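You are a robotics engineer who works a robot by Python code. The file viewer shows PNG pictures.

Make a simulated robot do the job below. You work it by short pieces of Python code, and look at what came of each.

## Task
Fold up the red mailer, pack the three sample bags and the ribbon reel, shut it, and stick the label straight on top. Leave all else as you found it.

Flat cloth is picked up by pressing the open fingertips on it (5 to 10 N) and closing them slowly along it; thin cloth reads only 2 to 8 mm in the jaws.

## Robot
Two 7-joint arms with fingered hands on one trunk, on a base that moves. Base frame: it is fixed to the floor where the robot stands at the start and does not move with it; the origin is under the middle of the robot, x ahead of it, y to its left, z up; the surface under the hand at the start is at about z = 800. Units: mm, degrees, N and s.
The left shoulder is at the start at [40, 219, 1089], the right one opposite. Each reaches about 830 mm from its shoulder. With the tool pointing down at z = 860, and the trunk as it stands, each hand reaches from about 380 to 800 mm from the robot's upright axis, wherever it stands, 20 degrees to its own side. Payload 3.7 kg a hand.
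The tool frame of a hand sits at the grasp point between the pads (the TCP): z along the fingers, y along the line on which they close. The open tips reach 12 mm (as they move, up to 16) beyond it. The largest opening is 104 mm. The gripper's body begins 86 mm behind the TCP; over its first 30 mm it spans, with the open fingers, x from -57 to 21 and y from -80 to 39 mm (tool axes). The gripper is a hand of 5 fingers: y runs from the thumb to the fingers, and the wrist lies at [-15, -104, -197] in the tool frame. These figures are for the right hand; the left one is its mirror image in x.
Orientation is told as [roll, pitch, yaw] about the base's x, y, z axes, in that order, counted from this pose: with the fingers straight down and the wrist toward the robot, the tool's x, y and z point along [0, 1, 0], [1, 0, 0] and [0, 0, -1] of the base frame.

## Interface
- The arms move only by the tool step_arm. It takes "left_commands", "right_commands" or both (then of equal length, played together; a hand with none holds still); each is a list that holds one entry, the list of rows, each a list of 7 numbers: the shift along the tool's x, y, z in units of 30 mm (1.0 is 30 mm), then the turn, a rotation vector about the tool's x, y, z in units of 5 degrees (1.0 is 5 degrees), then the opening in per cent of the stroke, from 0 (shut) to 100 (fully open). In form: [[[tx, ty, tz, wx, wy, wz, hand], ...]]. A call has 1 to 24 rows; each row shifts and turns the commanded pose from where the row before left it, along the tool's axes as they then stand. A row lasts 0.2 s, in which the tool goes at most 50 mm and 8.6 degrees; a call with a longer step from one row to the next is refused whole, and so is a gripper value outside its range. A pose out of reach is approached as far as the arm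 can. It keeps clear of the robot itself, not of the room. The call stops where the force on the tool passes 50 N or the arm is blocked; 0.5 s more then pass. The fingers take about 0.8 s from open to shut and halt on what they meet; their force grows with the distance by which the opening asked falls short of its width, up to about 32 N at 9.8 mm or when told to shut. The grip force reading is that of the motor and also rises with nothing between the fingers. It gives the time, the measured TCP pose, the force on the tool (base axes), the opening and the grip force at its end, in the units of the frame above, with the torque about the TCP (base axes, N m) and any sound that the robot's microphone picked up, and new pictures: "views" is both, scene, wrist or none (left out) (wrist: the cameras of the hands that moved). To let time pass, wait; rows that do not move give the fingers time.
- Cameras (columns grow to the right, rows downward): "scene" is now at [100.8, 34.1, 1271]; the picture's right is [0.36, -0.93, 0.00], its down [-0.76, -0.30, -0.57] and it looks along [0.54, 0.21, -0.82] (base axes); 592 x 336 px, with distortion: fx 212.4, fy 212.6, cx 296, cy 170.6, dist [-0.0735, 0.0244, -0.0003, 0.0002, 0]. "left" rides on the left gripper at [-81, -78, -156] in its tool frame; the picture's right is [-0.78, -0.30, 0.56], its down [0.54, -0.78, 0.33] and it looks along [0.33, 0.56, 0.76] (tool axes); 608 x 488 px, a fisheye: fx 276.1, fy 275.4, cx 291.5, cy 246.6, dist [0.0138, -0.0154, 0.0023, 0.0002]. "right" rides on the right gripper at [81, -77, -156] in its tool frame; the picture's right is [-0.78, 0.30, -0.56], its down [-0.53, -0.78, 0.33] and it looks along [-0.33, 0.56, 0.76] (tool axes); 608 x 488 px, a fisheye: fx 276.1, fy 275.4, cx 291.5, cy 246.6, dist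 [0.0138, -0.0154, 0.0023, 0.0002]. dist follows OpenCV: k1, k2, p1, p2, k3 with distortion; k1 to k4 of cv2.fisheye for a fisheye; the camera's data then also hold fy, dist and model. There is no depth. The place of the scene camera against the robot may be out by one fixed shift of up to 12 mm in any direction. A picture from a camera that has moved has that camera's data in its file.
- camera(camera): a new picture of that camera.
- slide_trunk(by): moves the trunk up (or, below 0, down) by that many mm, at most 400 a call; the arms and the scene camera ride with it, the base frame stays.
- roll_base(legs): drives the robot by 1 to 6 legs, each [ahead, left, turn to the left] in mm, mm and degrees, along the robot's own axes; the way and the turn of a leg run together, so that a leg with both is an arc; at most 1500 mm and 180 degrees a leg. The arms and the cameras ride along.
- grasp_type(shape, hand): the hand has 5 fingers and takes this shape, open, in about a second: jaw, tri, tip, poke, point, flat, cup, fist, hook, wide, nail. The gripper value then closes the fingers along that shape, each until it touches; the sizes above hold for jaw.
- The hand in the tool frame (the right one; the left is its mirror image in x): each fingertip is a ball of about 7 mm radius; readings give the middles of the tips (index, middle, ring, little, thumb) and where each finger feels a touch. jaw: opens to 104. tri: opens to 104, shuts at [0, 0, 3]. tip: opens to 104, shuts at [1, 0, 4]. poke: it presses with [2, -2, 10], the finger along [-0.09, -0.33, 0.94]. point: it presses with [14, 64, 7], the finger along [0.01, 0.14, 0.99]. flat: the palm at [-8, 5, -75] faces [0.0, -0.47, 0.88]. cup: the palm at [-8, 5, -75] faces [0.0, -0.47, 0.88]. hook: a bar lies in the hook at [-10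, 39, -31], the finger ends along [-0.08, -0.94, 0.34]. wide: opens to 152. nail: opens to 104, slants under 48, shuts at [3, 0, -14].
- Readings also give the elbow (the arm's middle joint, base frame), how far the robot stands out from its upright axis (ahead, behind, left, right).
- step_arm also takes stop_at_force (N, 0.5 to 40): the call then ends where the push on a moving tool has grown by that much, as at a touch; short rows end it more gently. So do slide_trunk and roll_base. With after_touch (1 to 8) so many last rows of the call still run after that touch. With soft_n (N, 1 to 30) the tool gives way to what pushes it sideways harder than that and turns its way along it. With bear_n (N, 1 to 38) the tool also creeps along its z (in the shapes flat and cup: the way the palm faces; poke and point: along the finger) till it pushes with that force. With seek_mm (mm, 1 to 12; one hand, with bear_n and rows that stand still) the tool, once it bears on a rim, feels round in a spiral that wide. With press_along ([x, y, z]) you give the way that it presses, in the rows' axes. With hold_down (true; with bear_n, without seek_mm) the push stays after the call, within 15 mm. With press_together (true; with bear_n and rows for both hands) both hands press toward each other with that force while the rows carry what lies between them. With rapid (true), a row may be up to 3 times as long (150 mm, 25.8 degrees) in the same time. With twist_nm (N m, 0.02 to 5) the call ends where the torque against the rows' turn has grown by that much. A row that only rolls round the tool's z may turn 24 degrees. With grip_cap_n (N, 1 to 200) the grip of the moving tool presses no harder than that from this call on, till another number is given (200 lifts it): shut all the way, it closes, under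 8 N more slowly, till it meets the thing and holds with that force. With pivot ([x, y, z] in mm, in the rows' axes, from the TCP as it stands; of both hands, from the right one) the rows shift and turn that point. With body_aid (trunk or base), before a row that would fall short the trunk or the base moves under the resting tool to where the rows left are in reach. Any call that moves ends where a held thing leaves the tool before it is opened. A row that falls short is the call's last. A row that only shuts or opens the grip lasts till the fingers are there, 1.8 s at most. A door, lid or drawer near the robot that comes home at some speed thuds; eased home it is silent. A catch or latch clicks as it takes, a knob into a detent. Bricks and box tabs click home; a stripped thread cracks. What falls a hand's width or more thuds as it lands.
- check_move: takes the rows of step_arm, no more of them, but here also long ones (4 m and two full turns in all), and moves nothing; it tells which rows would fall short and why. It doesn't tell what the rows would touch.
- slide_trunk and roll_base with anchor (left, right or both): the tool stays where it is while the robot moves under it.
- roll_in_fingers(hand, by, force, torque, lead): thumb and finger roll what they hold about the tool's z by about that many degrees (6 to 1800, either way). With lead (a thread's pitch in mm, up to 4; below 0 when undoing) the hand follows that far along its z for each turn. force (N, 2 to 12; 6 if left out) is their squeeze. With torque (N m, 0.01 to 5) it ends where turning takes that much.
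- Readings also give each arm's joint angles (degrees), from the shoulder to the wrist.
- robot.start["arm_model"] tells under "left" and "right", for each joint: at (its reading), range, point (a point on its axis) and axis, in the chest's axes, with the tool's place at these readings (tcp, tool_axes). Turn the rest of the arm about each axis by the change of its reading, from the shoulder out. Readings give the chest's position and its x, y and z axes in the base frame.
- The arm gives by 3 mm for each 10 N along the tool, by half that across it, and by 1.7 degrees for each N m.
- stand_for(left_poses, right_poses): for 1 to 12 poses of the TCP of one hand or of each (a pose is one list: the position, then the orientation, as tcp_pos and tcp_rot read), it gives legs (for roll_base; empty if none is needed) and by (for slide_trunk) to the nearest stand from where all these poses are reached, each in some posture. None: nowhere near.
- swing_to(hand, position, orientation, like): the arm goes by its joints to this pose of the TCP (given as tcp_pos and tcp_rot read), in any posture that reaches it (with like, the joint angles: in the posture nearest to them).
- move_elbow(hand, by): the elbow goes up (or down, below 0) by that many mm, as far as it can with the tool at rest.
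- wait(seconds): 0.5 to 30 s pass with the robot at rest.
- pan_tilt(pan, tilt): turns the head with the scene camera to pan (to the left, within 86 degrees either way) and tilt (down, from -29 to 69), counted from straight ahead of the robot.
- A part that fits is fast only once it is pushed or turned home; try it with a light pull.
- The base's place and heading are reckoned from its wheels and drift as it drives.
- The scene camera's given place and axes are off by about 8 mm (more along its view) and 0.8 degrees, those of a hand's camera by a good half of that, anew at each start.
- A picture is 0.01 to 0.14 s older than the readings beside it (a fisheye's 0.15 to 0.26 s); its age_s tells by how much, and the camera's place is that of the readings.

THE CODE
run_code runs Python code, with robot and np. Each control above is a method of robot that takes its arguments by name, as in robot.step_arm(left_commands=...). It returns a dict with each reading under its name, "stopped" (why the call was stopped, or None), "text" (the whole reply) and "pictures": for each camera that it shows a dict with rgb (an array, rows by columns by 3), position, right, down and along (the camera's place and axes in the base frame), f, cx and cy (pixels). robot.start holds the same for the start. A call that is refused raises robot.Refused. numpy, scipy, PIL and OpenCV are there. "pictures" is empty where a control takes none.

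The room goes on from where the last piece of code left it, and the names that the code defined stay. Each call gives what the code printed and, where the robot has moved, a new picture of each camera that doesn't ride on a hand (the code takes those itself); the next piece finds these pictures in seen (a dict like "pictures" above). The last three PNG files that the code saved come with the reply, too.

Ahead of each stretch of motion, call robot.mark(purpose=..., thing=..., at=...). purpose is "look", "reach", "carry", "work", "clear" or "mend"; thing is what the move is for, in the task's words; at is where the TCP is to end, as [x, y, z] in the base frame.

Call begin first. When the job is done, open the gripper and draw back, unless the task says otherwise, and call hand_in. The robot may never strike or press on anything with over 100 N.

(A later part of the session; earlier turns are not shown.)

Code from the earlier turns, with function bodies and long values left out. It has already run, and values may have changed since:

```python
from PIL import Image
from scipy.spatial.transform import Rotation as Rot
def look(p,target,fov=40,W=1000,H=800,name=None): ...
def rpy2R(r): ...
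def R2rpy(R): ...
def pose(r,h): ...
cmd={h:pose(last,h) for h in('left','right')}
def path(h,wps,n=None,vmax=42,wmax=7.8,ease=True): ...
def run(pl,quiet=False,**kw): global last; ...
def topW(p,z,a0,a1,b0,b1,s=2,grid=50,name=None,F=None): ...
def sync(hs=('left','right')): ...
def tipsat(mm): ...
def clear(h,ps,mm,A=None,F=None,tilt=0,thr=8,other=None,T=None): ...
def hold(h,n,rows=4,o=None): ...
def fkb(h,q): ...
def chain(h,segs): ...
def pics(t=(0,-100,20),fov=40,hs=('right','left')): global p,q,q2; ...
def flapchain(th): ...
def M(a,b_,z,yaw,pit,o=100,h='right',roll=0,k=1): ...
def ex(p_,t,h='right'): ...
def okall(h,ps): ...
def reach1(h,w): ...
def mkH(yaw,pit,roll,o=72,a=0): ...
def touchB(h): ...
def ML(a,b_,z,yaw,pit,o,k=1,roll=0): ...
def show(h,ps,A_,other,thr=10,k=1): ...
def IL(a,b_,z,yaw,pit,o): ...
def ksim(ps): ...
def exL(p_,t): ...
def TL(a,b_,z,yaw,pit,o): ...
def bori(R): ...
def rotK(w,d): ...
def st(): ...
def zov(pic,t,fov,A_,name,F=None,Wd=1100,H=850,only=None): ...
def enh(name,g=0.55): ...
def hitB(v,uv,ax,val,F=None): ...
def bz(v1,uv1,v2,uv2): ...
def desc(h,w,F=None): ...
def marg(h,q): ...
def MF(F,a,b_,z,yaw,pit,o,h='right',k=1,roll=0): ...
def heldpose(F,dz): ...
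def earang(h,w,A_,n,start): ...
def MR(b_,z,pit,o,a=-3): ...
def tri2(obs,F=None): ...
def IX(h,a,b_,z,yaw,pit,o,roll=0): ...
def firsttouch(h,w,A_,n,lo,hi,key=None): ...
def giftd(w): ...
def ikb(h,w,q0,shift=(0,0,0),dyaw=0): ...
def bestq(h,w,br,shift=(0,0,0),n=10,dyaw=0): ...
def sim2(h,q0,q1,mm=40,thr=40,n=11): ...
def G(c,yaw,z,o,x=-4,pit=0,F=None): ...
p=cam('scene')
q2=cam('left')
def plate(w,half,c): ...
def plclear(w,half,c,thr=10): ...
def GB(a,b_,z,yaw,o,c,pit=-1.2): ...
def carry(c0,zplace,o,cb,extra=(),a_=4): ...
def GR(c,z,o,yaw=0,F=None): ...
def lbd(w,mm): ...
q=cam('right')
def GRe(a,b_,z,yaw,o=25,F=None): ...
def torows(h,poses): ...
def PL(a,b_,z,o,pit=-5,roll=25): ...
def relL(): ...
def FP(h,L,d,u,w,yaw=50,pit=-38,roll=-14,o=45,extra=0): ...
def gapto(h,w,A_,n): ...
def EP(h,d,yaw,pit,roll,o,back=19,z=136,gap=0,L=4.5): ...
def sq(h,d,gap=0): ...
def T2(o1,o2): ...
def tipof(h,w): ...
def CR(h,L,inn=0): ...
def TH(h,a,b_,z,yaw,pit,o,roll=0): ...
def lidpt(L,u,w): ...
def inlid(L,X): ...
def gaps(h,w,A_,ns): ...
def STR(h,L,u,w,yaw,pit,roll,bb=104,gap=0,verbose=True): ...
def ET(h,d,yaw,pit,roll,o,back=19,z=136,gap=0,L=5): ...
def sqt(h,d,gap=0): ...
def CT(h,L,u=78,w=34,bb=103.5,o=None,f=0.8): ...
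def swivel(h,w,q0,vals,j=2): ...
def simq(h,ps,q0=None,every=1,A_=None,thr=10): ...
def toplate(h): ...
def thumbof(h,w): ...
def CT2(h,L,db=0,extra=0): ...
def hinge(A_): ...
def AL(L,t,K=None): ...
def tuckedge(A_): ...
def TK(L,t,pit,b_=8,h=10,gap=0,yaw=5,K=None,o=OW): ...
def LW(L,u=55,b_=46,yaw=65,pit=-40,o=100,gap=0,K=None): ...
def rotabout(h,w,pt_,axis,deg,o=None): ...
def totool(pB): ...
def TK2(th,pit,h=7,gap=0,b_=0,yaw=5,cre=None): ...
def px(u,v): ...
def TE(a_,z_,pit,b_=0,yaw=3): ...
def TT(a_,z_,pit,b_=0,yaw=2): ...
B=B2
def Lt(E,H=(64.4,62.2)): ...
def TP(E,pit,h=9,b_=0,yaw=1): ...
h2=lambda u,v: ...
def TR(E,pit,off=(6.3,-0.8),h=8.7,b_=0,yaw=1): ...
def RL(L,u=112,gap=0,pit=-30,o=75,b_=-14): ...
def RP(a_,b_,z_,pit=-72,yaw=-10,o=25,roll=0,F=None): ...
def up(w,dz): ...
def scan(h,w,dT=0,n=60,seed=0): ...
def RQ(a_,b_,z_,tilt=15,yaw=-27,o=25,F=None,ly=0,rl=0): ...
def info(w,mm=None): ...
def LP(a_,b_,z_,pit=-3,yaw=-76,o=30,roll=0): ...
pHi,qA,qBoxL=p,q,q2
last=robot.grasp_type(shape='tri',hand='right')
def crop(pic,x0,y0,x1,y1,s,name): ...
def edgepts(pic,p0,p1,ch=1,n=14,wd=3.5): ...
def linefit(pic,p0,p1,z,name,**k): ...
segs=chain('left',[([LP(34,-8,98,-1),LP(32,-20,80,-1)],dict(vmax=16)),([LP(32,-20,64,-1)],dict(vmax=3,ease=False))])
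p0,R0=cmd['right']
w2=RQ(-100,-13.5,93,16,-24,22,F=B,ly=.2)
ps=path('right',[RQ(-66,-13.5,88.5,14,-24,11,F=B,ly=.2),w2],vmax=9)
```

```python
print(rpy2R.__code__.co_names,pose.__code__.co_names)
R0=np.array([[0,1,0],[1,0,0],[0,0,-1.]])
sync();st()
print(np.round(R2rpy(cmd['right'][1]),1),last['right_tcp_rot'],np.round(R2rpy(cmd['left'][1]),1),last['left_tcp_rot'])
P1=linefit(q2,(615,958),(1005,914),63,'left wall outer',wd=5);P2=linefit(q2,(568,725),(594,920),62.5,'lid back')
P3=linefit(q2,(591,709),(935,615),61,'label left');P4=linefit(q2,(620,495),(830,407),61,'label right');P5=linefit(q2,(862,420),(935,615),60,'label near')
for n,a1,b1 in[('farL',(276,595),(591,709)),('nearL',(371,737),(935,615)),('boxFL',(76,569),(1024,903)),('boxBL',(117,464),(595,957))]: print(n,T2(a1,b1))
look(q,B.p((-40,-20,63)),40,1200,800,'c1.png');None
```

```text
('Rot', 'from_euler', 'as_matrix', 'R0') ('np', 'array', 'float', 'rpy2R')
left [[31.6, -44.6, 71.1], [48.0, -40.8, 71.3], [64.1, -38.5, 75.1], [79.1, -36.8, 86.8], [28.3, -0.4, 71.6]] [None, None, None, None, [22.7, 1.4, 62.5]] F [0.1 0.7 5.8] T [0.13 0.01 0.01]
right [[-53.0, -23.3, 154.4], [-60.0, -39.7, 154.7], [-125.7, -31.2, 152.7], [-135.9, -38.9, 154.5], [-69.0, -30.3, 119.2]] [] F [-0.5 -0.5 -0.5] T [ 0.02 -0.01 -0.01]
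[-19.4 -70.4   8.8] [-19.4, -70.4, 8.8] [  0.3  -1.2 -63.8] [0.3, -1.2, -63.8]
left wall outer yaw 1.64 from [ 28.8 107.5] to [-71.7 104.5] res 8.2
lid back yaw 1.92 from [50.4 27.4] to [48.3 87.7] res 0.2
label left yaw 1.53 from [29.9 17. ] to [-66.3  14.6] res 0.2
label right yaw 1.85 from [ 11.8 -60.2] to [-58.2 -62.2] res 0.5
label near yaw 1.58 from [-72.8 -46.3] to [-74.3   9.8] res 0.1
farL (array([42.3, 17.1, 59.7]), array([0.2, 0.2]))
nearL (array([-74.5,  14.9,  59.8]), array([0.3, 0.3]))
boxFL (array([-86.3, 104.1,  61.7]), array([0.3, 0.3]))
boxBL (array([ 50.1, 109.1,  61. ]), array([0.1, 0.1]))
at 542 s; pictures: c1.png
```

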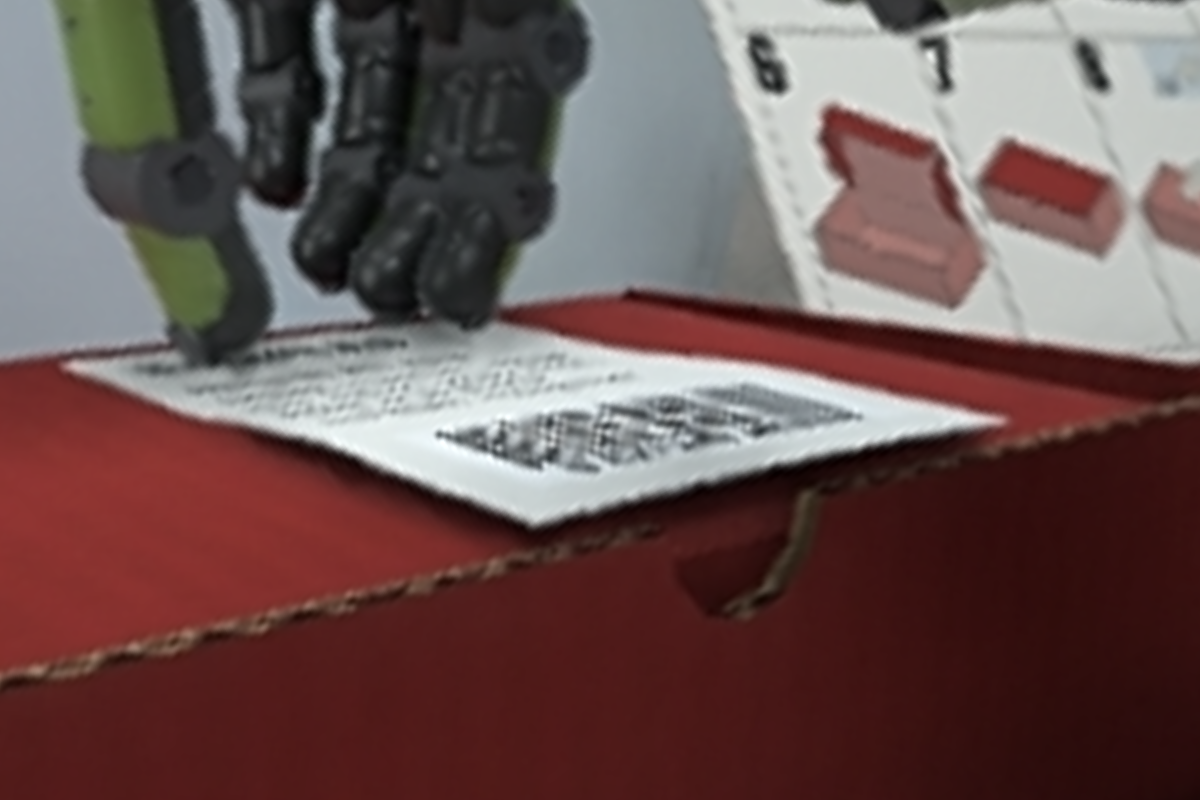

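```python
ps=path('right',[RQ(-85,-70,150,20,-22,50,F=B),RP(-55,-240,155,-60,-14,100)],vmax=30)
simq('right',ps,every=3)
if okall('right',ps):
    robot.mark(purpose='clear',thing="label",at=[float(v) for v in ps[-1][0]])
    run({'right':ps})
    sync(['left'])
    segs=chain('left',[([LP(29,-20,81,-1),LP(-9,-20,81,-1),LP(-11,-20,75,-1)],dict(vmax=12))])
    if okall('left',segs[0]):
        robot.mark(purpose='work',thing="press the label on the lid",at=[float(v) for v in LP(-11,-20,68,-1)[0]])
        run({'left':segs[0]})
        pL,RL_=cmd['left'];run({'left':[(pL,RL_,30)]*7},bear_n=7,press_along=[float(v) for v in RL_.T@np.array([0,0,-1.])]);st()
        pics((-20,-20,70),36);look(q,B.p((-20,-20,63)),40,1200,800,'r.png')
```

```text
idx [-59. -36. 161.] mid [-65. -51. 162.] thb [-77. -40. 120.] ori [-19. -69.  -4.] o 29 | [ 42.   6. -76. 116. -66. -97.  55.] | 
  idx [ -72. -100.  185.] mid [ -78. -116.  186.] thb [-106. -101.  117.] ori [-15. -65.  -7.] o 59 | [ 40.  16. -71. 131. -59. -98.  51.] | 
  idx [ -63. -171.  194.] mid [ -68. -187.  195.] thb [-106. -166.  113.] ori [ -8. -63. -13.] o 75 | [ 38.  28. -63. 138. -49. -95.  56.] | 
  idx [ -27. -246.  202.] mid [ -32. -263.  202.] thb [ -80. -235.  107.] ori [ -2. -61. -18.] o 92 | [ 38.  41. -52. 136. -35. -85.  65.] | 
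  idx [   2. -285.  205.] mid [  -3. -301.  205.] thb [ -56. -270.  104.] ori [ -0. -60. -21.] o 100 | [ 38.  46. -47. 131. -29. -78.  70.] | 
right W [ -56.1 -238.9  157.3] err [1.4 0.5 0.8] 0.5 F [-0.8 -0.  -0.4] open 103.6 grip 0.2
time: 545.3 | left_still pressing with: 5 | left_touch: [-, -, -, -, [-4.2, -27.9, 11.4]] | right joints allow a turn about the tool's z of: [110.0, -310.0]
left W [-68.8  19.7  74.2] err [-0.2 -1.  -3.8] 0.2 F [ 0.3 -0.2  0.4] open 31.5 grip 0.1
time: 547.2 | left joints allow a turn about the tool's z of: [80.0, -190.0]
left W [-68.5  18.2  73.6] err [ 0.1 -2.5 -4.4] 0.2 F [-0.6  0.3  7.3] open 30.6 grip 0.0
time: 549.1 | left_mean force: [-0.07, 0.05, 6.13] | left_touch: [-, -, -, -, [-3.3, -26.3, 12.2]] | right_mean force: [-0.1, 0.06, 0.18] | left joints allow a turn about the tool's z of: [80.0, -190.0]
left [[-11.5, -45.3, 70.1], [5.4, -41.9, 70.1], [21.0, -39.0, 74.0], [36.0, -37.1, 85.5], [-16.6, -0.2, 70.1]] [None, None, None, None, [-20.8, 2.0, 60.9]] F [-0.5  0.3  7.3] T [0.18 0.1  0.03]
right [[4.9, -281.4, 206.7], [-0.3, -297.7, 206.3], [-85.7, -284.8, 179.1], [-95.5, -293.1, 180.9], [-54.9, -269.7, 104.0]] [] F [-1.1 -0.7 -0.8] T [-0.03 -0.02 -0.02]
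at 549 s; pictures: scene, z.png, l.png, r.png
```

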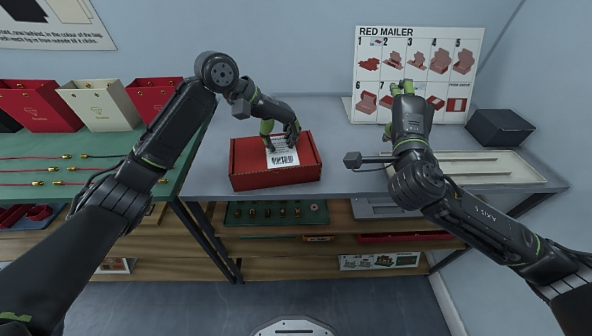

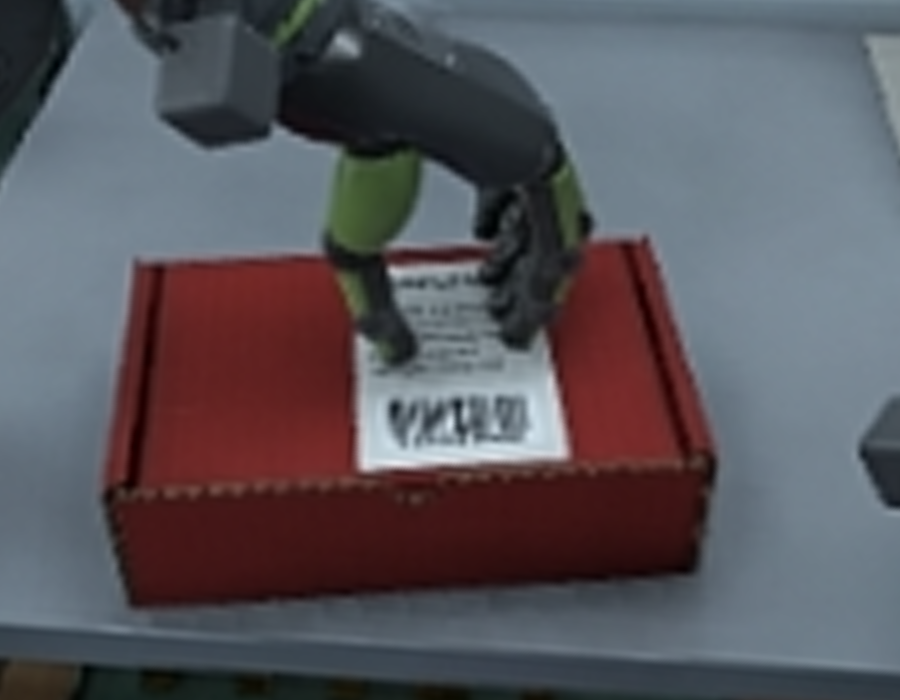

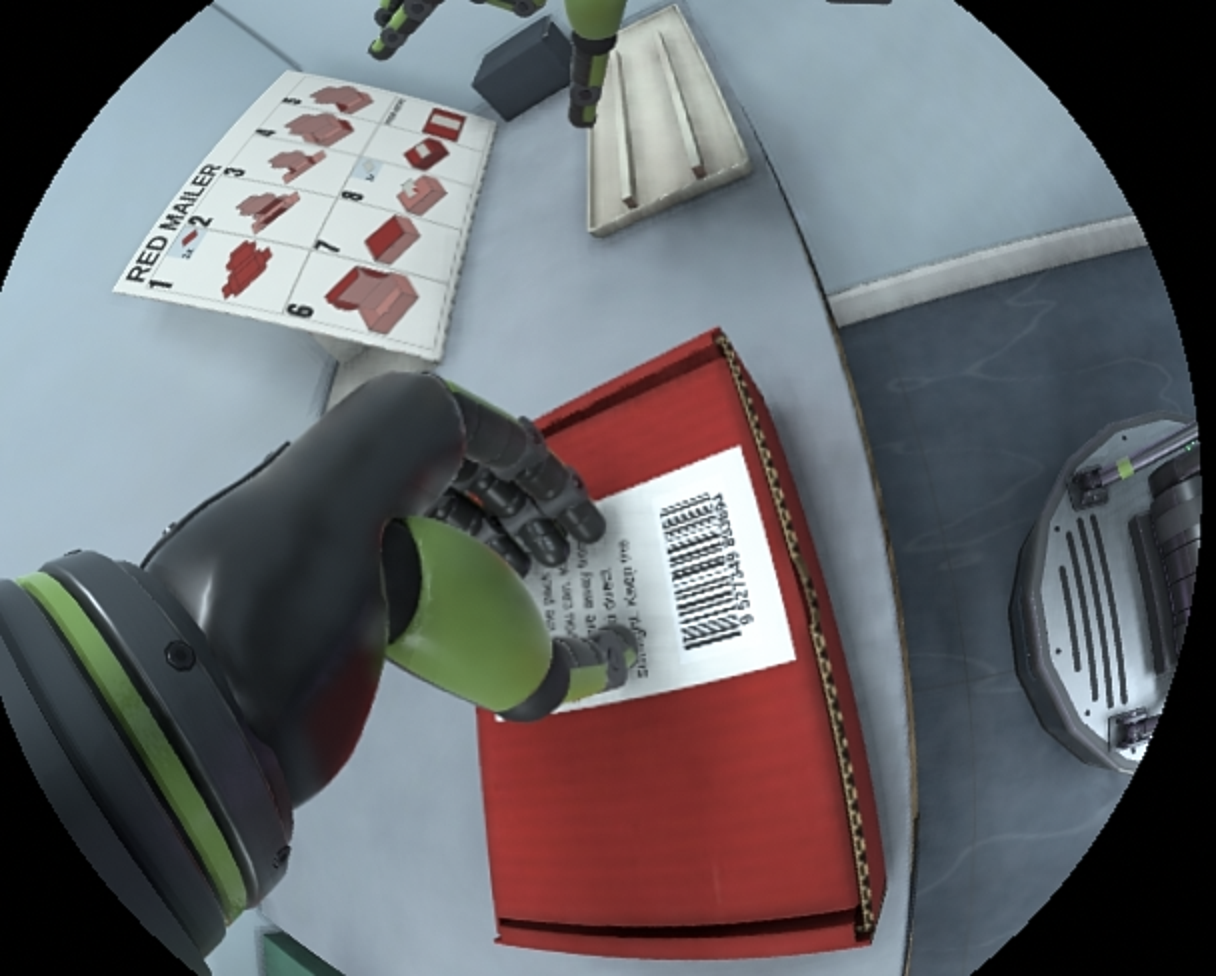

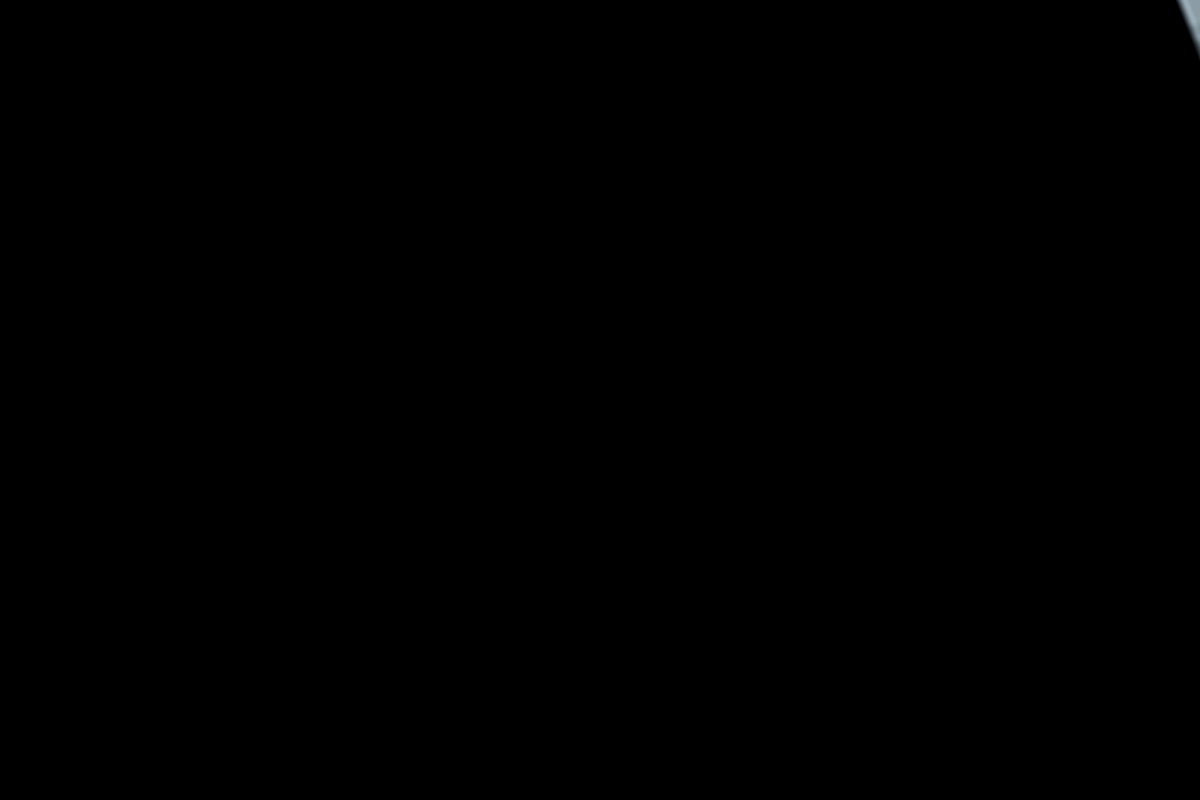

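```python
def press(n=7,rows=6,dp=0):
    pL,RL_=cmd['left'];c=pL+RL_@[0,0,3];ps_=[]
    for i in range(rows):
        Rn=RL_@Rot.from_euler('x',-dp*min(1,(i+1)/3),degrees=True).as_matrix();ps_.append((c-Rn@[0,0,3],Rn,30))
    print(desc('left',ps_[0]),'->',desc('left',ps_[-1]))
    return ps_,dict(bear_n=n,press_along=[float(v) for v in RL_.T@np.array([0,0,-1.])])
ps,kw_=press(7,6,-3)
T_=tipsat(31)*[-1,1,1]
dz=[(B.inv(w[0]+w[1]@T_[0])-B.inv(w[0]+w[1]@T_[4]))[2] for w in(cmd['left'],ps[-1])];print(dz)
if dz[1]>dz[0]: ps,kw_=press(7,6,3)
run({'left':ps},**kw_);st()
seg=path('left',[LP(-14,-20,84,2),LP(-50,-20,84,2),LP(-53,-20,75,2)],vmax=12)
if okall('left',seg):
    robot.mark(purpose='work',thing="press the label on the lid",at=[float(v) for v in LP(-53,-20,68,2)[0]])
    run({'left':seg});ps,kw_=press(7,9,0);run({'left':ps},**kw_);st()
    pics((-20,-20,70),36,hs=('left',))
```

```text
idx [-11. -46.  70.] mid [  5. -41.  69.] thb [-17.   0.  70.] ori [ -0.  -0. -76.] o 30 -> idx [-11. -46.  69.] mid [  5. -41.  68.] thb [-17.   0.  71.] ori [  0.   2. -76.] o 30
[np.float64(0.6562640629259704), np.float64(-1.7468025965528113)]
left W [-68.4  17.4  73.6] err [ 0.1 -0.6  0. ] 0.9 F [1.3 0.1 7.5] open 30.7 grip 0.0
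time: 550.8 | left_mean force: [1.2, -0.65, 7.63] | left_touch: [[-8.2, 24.3, 11.8], [13.8, 20.6, 12.4], -, -, -] | right_mean force: [-0.03, 0.23, 0.02] | left joints allow a turn about the tool's z of: [80.0, -190.0]
left [[-11.1, -46.5, 69.4], [4.7, -41.3, 69.5], [21.0, -39.8, 73.0], [36.1, -38.3, 84.4], [-17.5, -0.4, 71.2]] [[-13.3, -48.6, 61.4], [7.2, -39.6, 60.8], None, None, None] F [ 1.3 -0.1  7.5] T [-0.18 -0.11  0.01]
right [[4.9, -281.4, 206.7], [-0.3, -297.7, 206.3], [-85.7, -284.8, 179.1], [-95.5, -293.1, 180.9], [-54.9, -269.7, 104.0]] [] F [-0.1  0.  -0.6] T [0.03 0.02 0.01]
left W [-109.5   18.    72.8] err [ 0.8  2.3 -5.2] 1.0 F [ 0.4 -0.4  0.1] open 32.8 grip 0.0
time: 552.9 | left joints allow a turn about the tool's z of: [140.0, -200.0]
idx [-53. -43.  74.] mid [-37. -39.  73.] thb [-59.   3.  75.] ori [  0.   2. -76.] o 30 -> idx [-53. -43.  74.] mid [-37. -39.  73.] thb [-59.   3.  75.] ori [  0.   2. -76.] o 30
left W [-109.8   16.    73.6] err [ 0.4  0.3 -4.4] 0.6 F [-1.7  0.1  9.4] open 30.8 grip 0.1
time: 554.9 | left_mean force: [0.11, -0.38, 6.44] | left_touch: [[-8.4, 23.3, 11.9], [13.3, 19.8, 12.1], -, -, -] | right_mean force: [-0.06, 0.03, -0.29] | left joints allow a turn about the tool's z of: [140.0, -190.0]
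left [[-53.1, -42.7, 69.6], [-36.3, -38.4, 69.0], [-20.5, -36.7, 72.5], [-5.3, -35.7, 83.8], [-58.7, 3.0, 71.8]] [[-55.3, -44.0, 60.7], [-35.1, -35.5, 60.7], None, None, None] F [-1.7  0.3  9.4] T [-0.15 -0.12 -0.03]
right [[4.6, -281.2, 206.9], [-0.6, -297.5, 206.5], [-86.0, -284.7, 179.3], [-95.7, -292.9, 181.1], [-55.2, -269.6, 104.2]] [] F [ 0.3  0.4 -0.5] T [-0.02 -0.01  0.02]
at 555 s; pictures: scene, z.png, l.png
```

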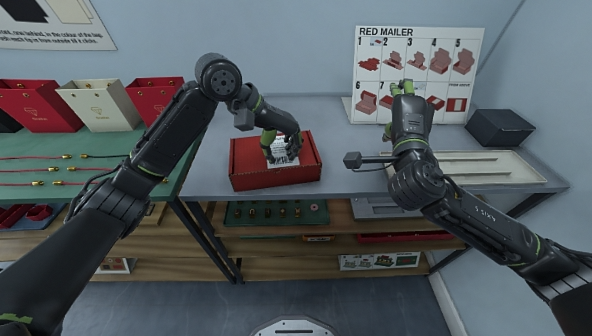

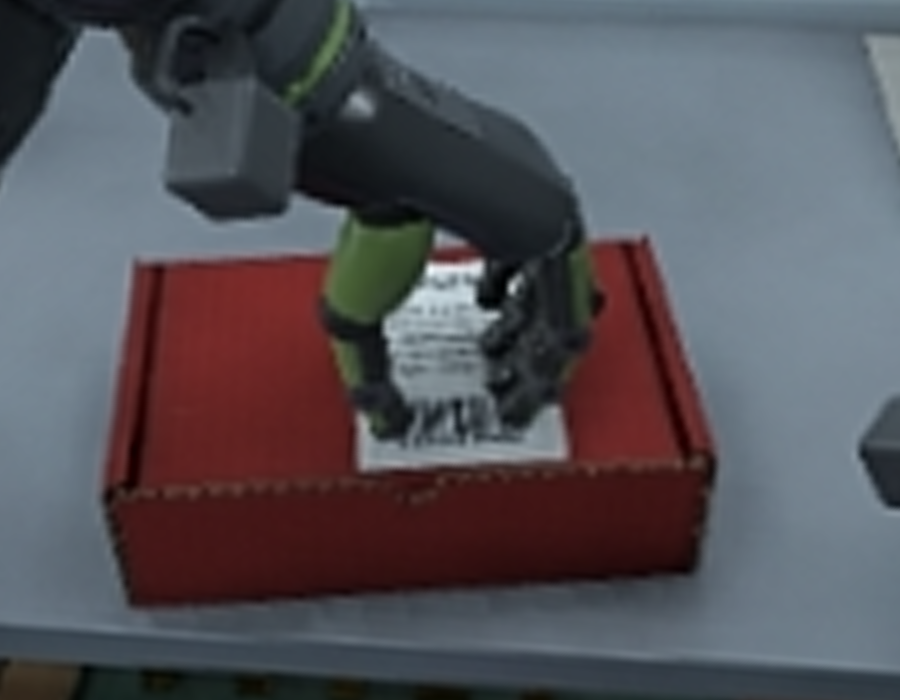

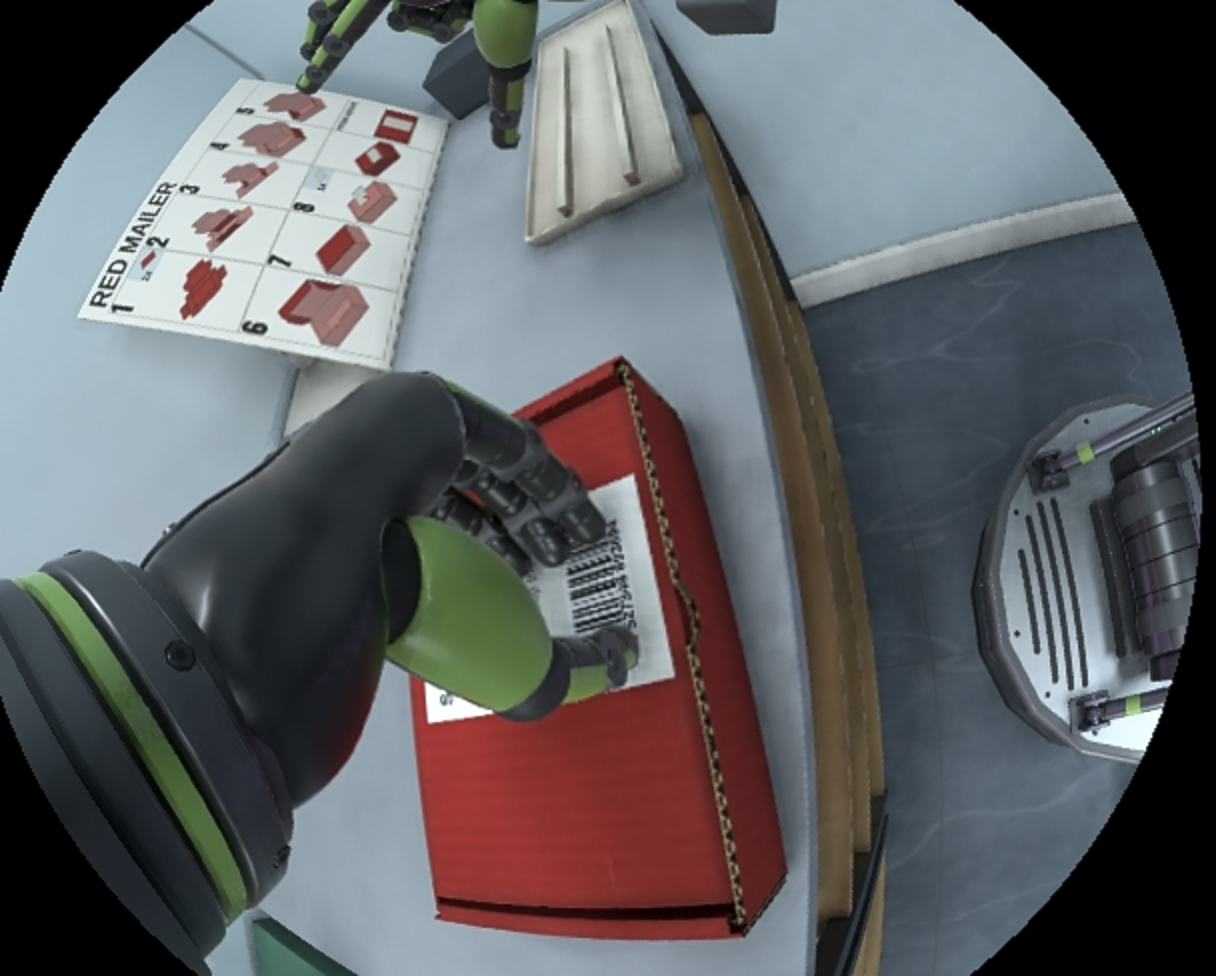

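```python
ps,kw_=press(7,6,3);run({'left':ps},**kw_);st()
seg=path('left',[LP(-52,-18,100,-1,o=32),LP(-45,40,150,-8,o=70),LP(-45,110,165,-16,o=100)],vmax=26)
simq('left',seg,every=3);print([giftd(w) for w in seg[::3]])
if okall('left',seg):
    robot.mark(purpose='clear',thing="label",at=[float(v) for v in seg[-1][0]])
    run({'left':seg});st()
    pics((-15,-5,50),30,hs=('left',))
    topW(q2,61.5,-100,80,-130,130,4,20,'r.png',B)
```

```text
idx [-53. -43.  69.] mid [-37. -39.  69.] thb [-58.   3.  71.] ori [ -0.   1. -76.] o 30 -> idx [-53. -43.  70.] mid [-37. -39.  69.] thb [-58.   3.  70.] ori [ -0.  -1. -76.] o 30
left W [-109.8   17.9   70.8] err [ 0.1  1.8 -2.8] 0.2 F [-1.   0.6  7.5] open 32.2 grip 0.1
time: 556.2 | left_mean force: [-1.07, 0.41, 5.51] | left_touch: [[-9.3, 24.0, 12.3], [14.4, 21.1, 11.2], -, -, [-4.5, -26.9, 11.9]] | right_mean force: [-0.04, -0.07, 0.06] | left joints allow a turn about the tool's z of: [150.0, -200.0]
left [[-52.7, -41.6, 66.6], [-36.1, -37.5, 67.1], [-20.3, -34.7, 71.0], [-5.2, -33.1, 82.5], [-58.5, 4.8, 67.8]] [[-55.6, -43.6, 58.8], [-33.2, -35.1, 59.8], None, None, [-63.0, 7.0, 58.6]] F [-1.   0.7  7.5] T [ 0.01 -0.    0.01]
right [[5.1, -281.1, 206.7], [-0.2, -297.4, 206.3], [-85.5, -284.4, 179.1], [-95.3, -292.7, 180.9], [-54.8, -269.4, 104.0]] [] F [ 0.1  0.4 -0.1] T [0.02 0.03 0.03]
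  idx [-52. -42.  77.] mid [-36. -37.  77.] thb [-58.   5.  77.] ori [  0.  -1. -76.] o 31 | [ 61.  21. -41.  99.  70. -90. -10.] | 
  idx [-47. -31. 132.] mid [-31. -27. 131.] thb [-57.  35. 127.] ori [ -0.  -4. -76.] o 51 | [ 64.  24. -36. 100.  75. -93. -10.] | 
  idx [-38.  13. 165.] mid [-22.  16. 164.] thb [-56. 106. 149.] ori [  0. -10. -76.] o 79 | [ 61.  31. -27. 102.  83. -93. -15.] | 
  idx [-37.  54. 181.] mid [-21.  57. 180.] thb [-59. 166. 150.] ori [  0. -16. -76.] o 100 | [ 55.  38. -18. 104.  90. -91. -20.] | 
[274, 278, 253, 233]
left W [-119.   145.6  167.4] err [-1.5 -1.1 -0.5] 0.5 F [-0.2 -0.7  0.7] open 98.4 grip 0.0
time: 559.1 | left joints allow a turn about the tool's z of: [150.0, -210.0]
left [[-38.3, 53.5, 179.6], [-21.8, 56.6, 179.1], [-5.7, 60.9, 182.3], [5.5, 74.6, 198.6], [-60.3, 164.4, 149.3]] [] F [-0.2 -0.7  0.7] T [-0.02 -0.03 -0.04]
right [[4.5, -281.5, 207.1], [-0.7, -297.8, 206.7], [-86.1, -284.9, 179.5], [-95.9, -293.2, 181.3], [-55.4, -269.9, 104.4]] [] F [-0.1 -0.3  0.3] T [ 0.02  0.04 -0.03]
at 559 s; pictures: scene, z.png, l.png, r.png
```

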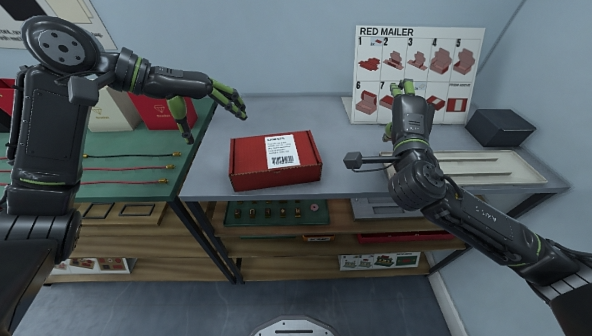

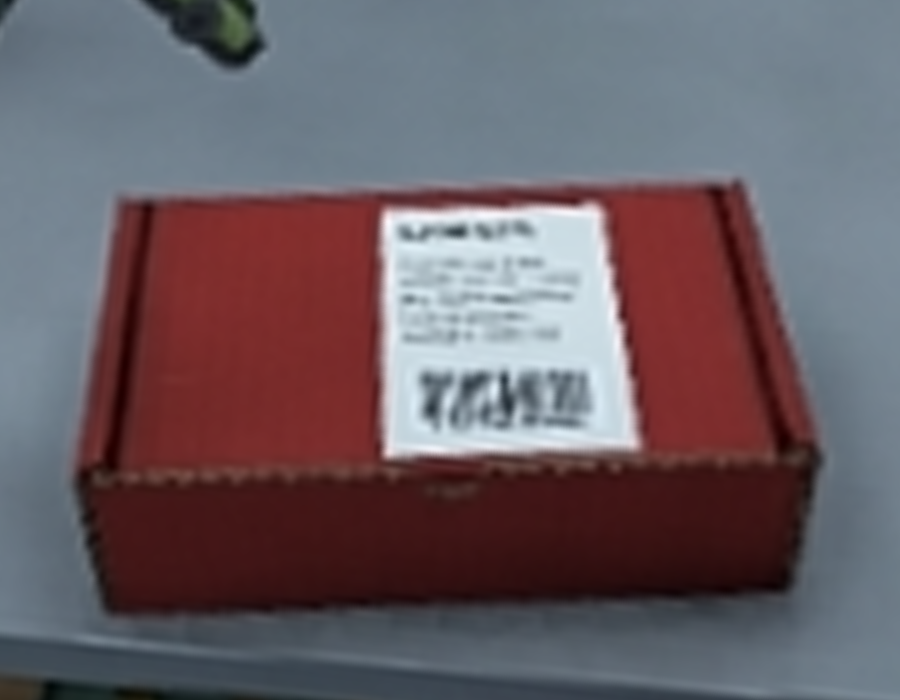

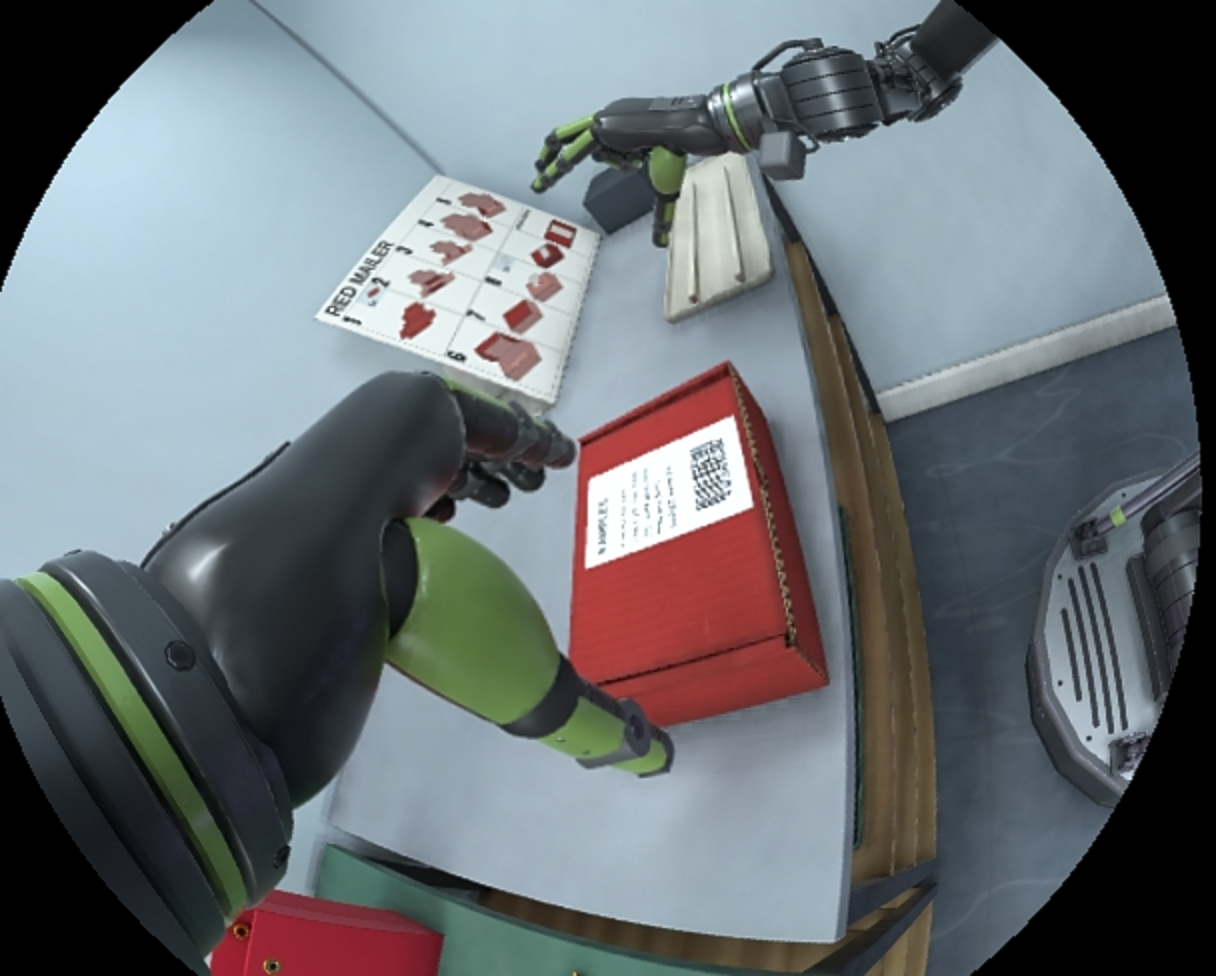

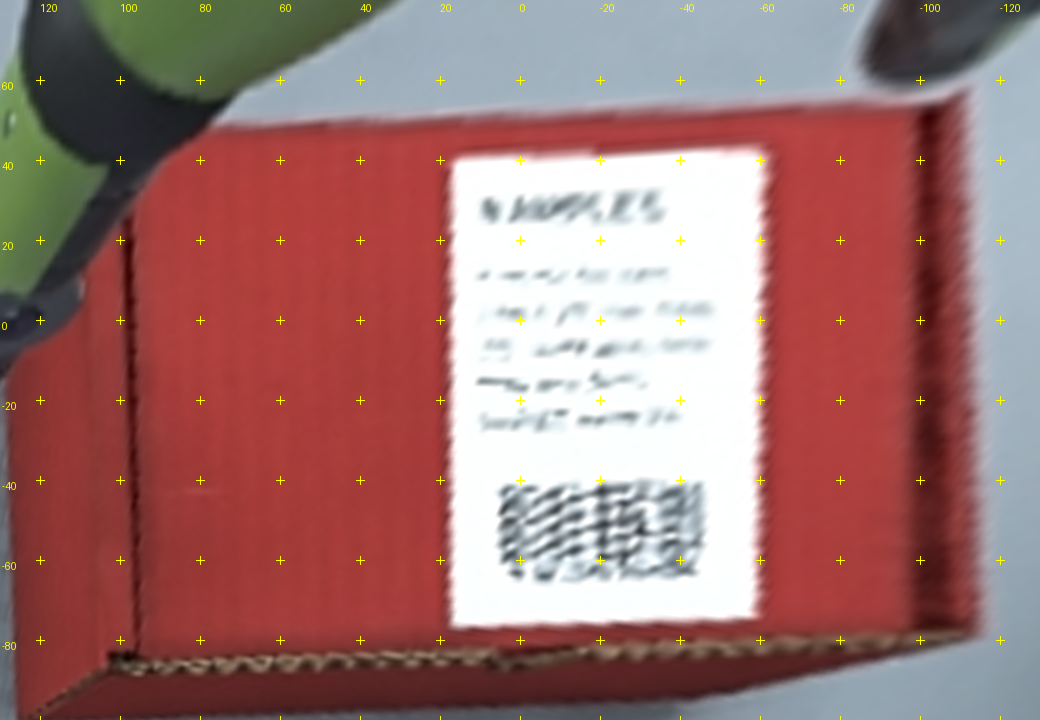

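```python
linefit(q2,(585,570),(753,508),61.5,'label left',wd=2.5);linefit(q2,(590,479),(734,416),61.5,'label right',wd=2.5);linefit(q2,(590,479),(585,570),62,'label far',wd=2.5);linefit(q2,(734,416),(753,508),60,'label near',wd=2.5)
linefit(q2,(577,480),(570,640),62.5,'lid back',wd=3)
s0=robot.start['pictures']['scene']
try:
    s0=dict(p,**s0)
    a0=topW(s0,5,-200,340,-780,700,0.9,100,'c1.png');a1=topW(pHi,5,-200,340,-780,700,0.9,100,'c2.png')
except Exception as ex: print(ex)
Image.fromarray(np.vstack([s0['rgb'],p['rgb']])).resize((1184,1344),Image.BICUBIC).save('c3.png')
```

```text
label left yaw -0.08 from [29.6 17.3] to [-68.   17.5] res 0.5
label right yaw -0.91 from [ 31.1 -60.5] to [-66.1 -59.3] res 0.4
label far yaw 1.81 from [ 42.5 -53.7] to [40.5 12.5] res 0.6
label near yaw 1.5 from [-74.4 -52. ] to [-75.9  11.8] res 0.3
lid back yaw 1.89 from [ 51.9 -51.4] to [48.3 57.1] res 0.8
at 559 s; pictures: c1.png, c2.png, c3.png
```

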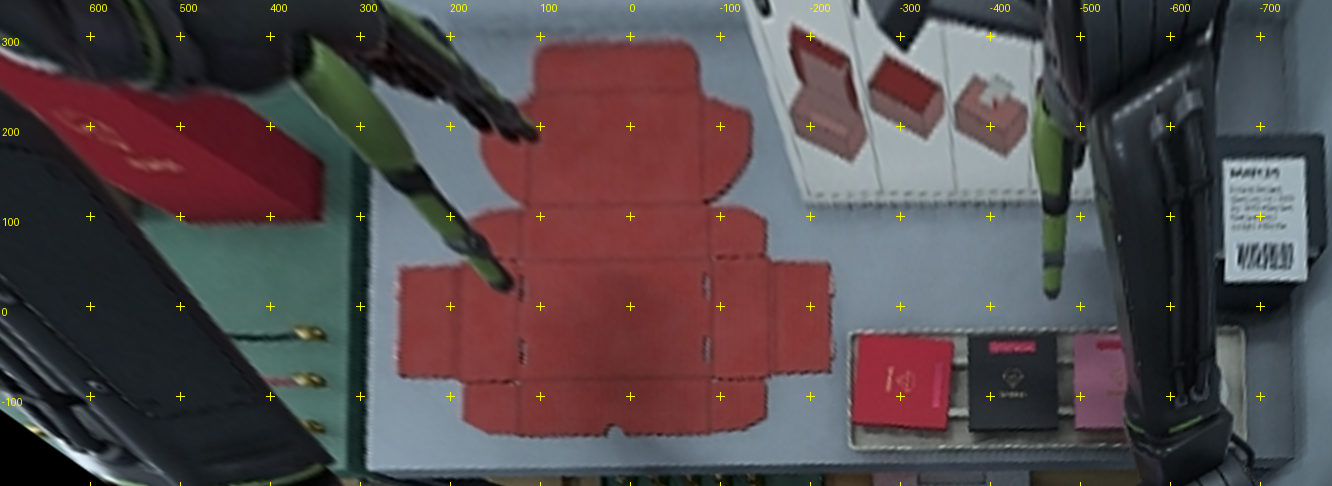

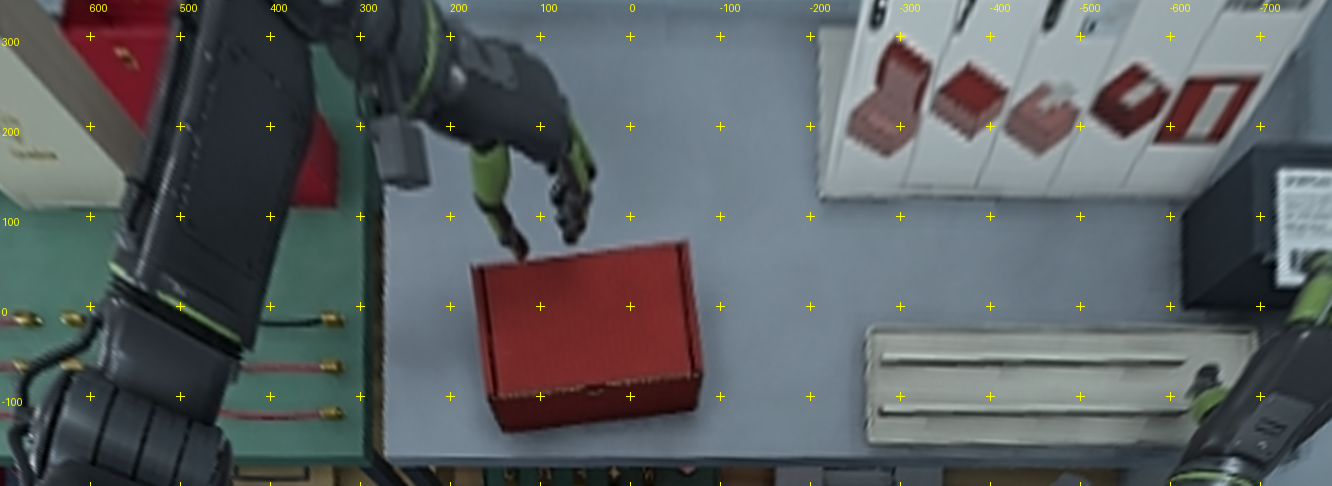

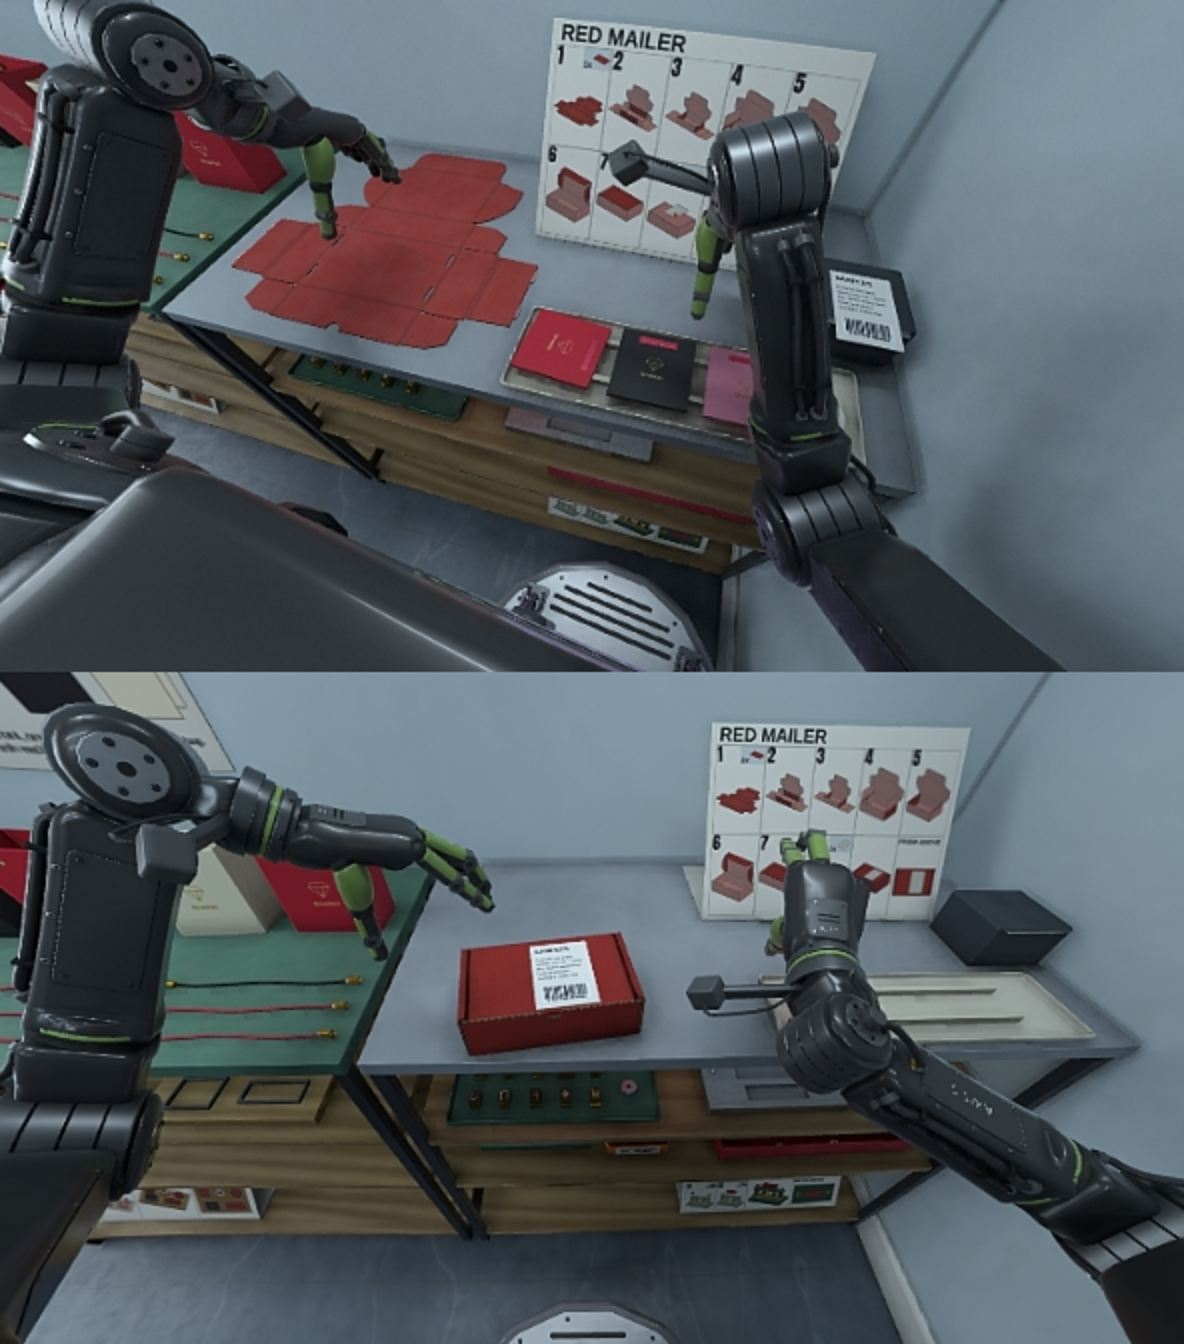

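Request:
hand_in()

```text
Handed in.
```

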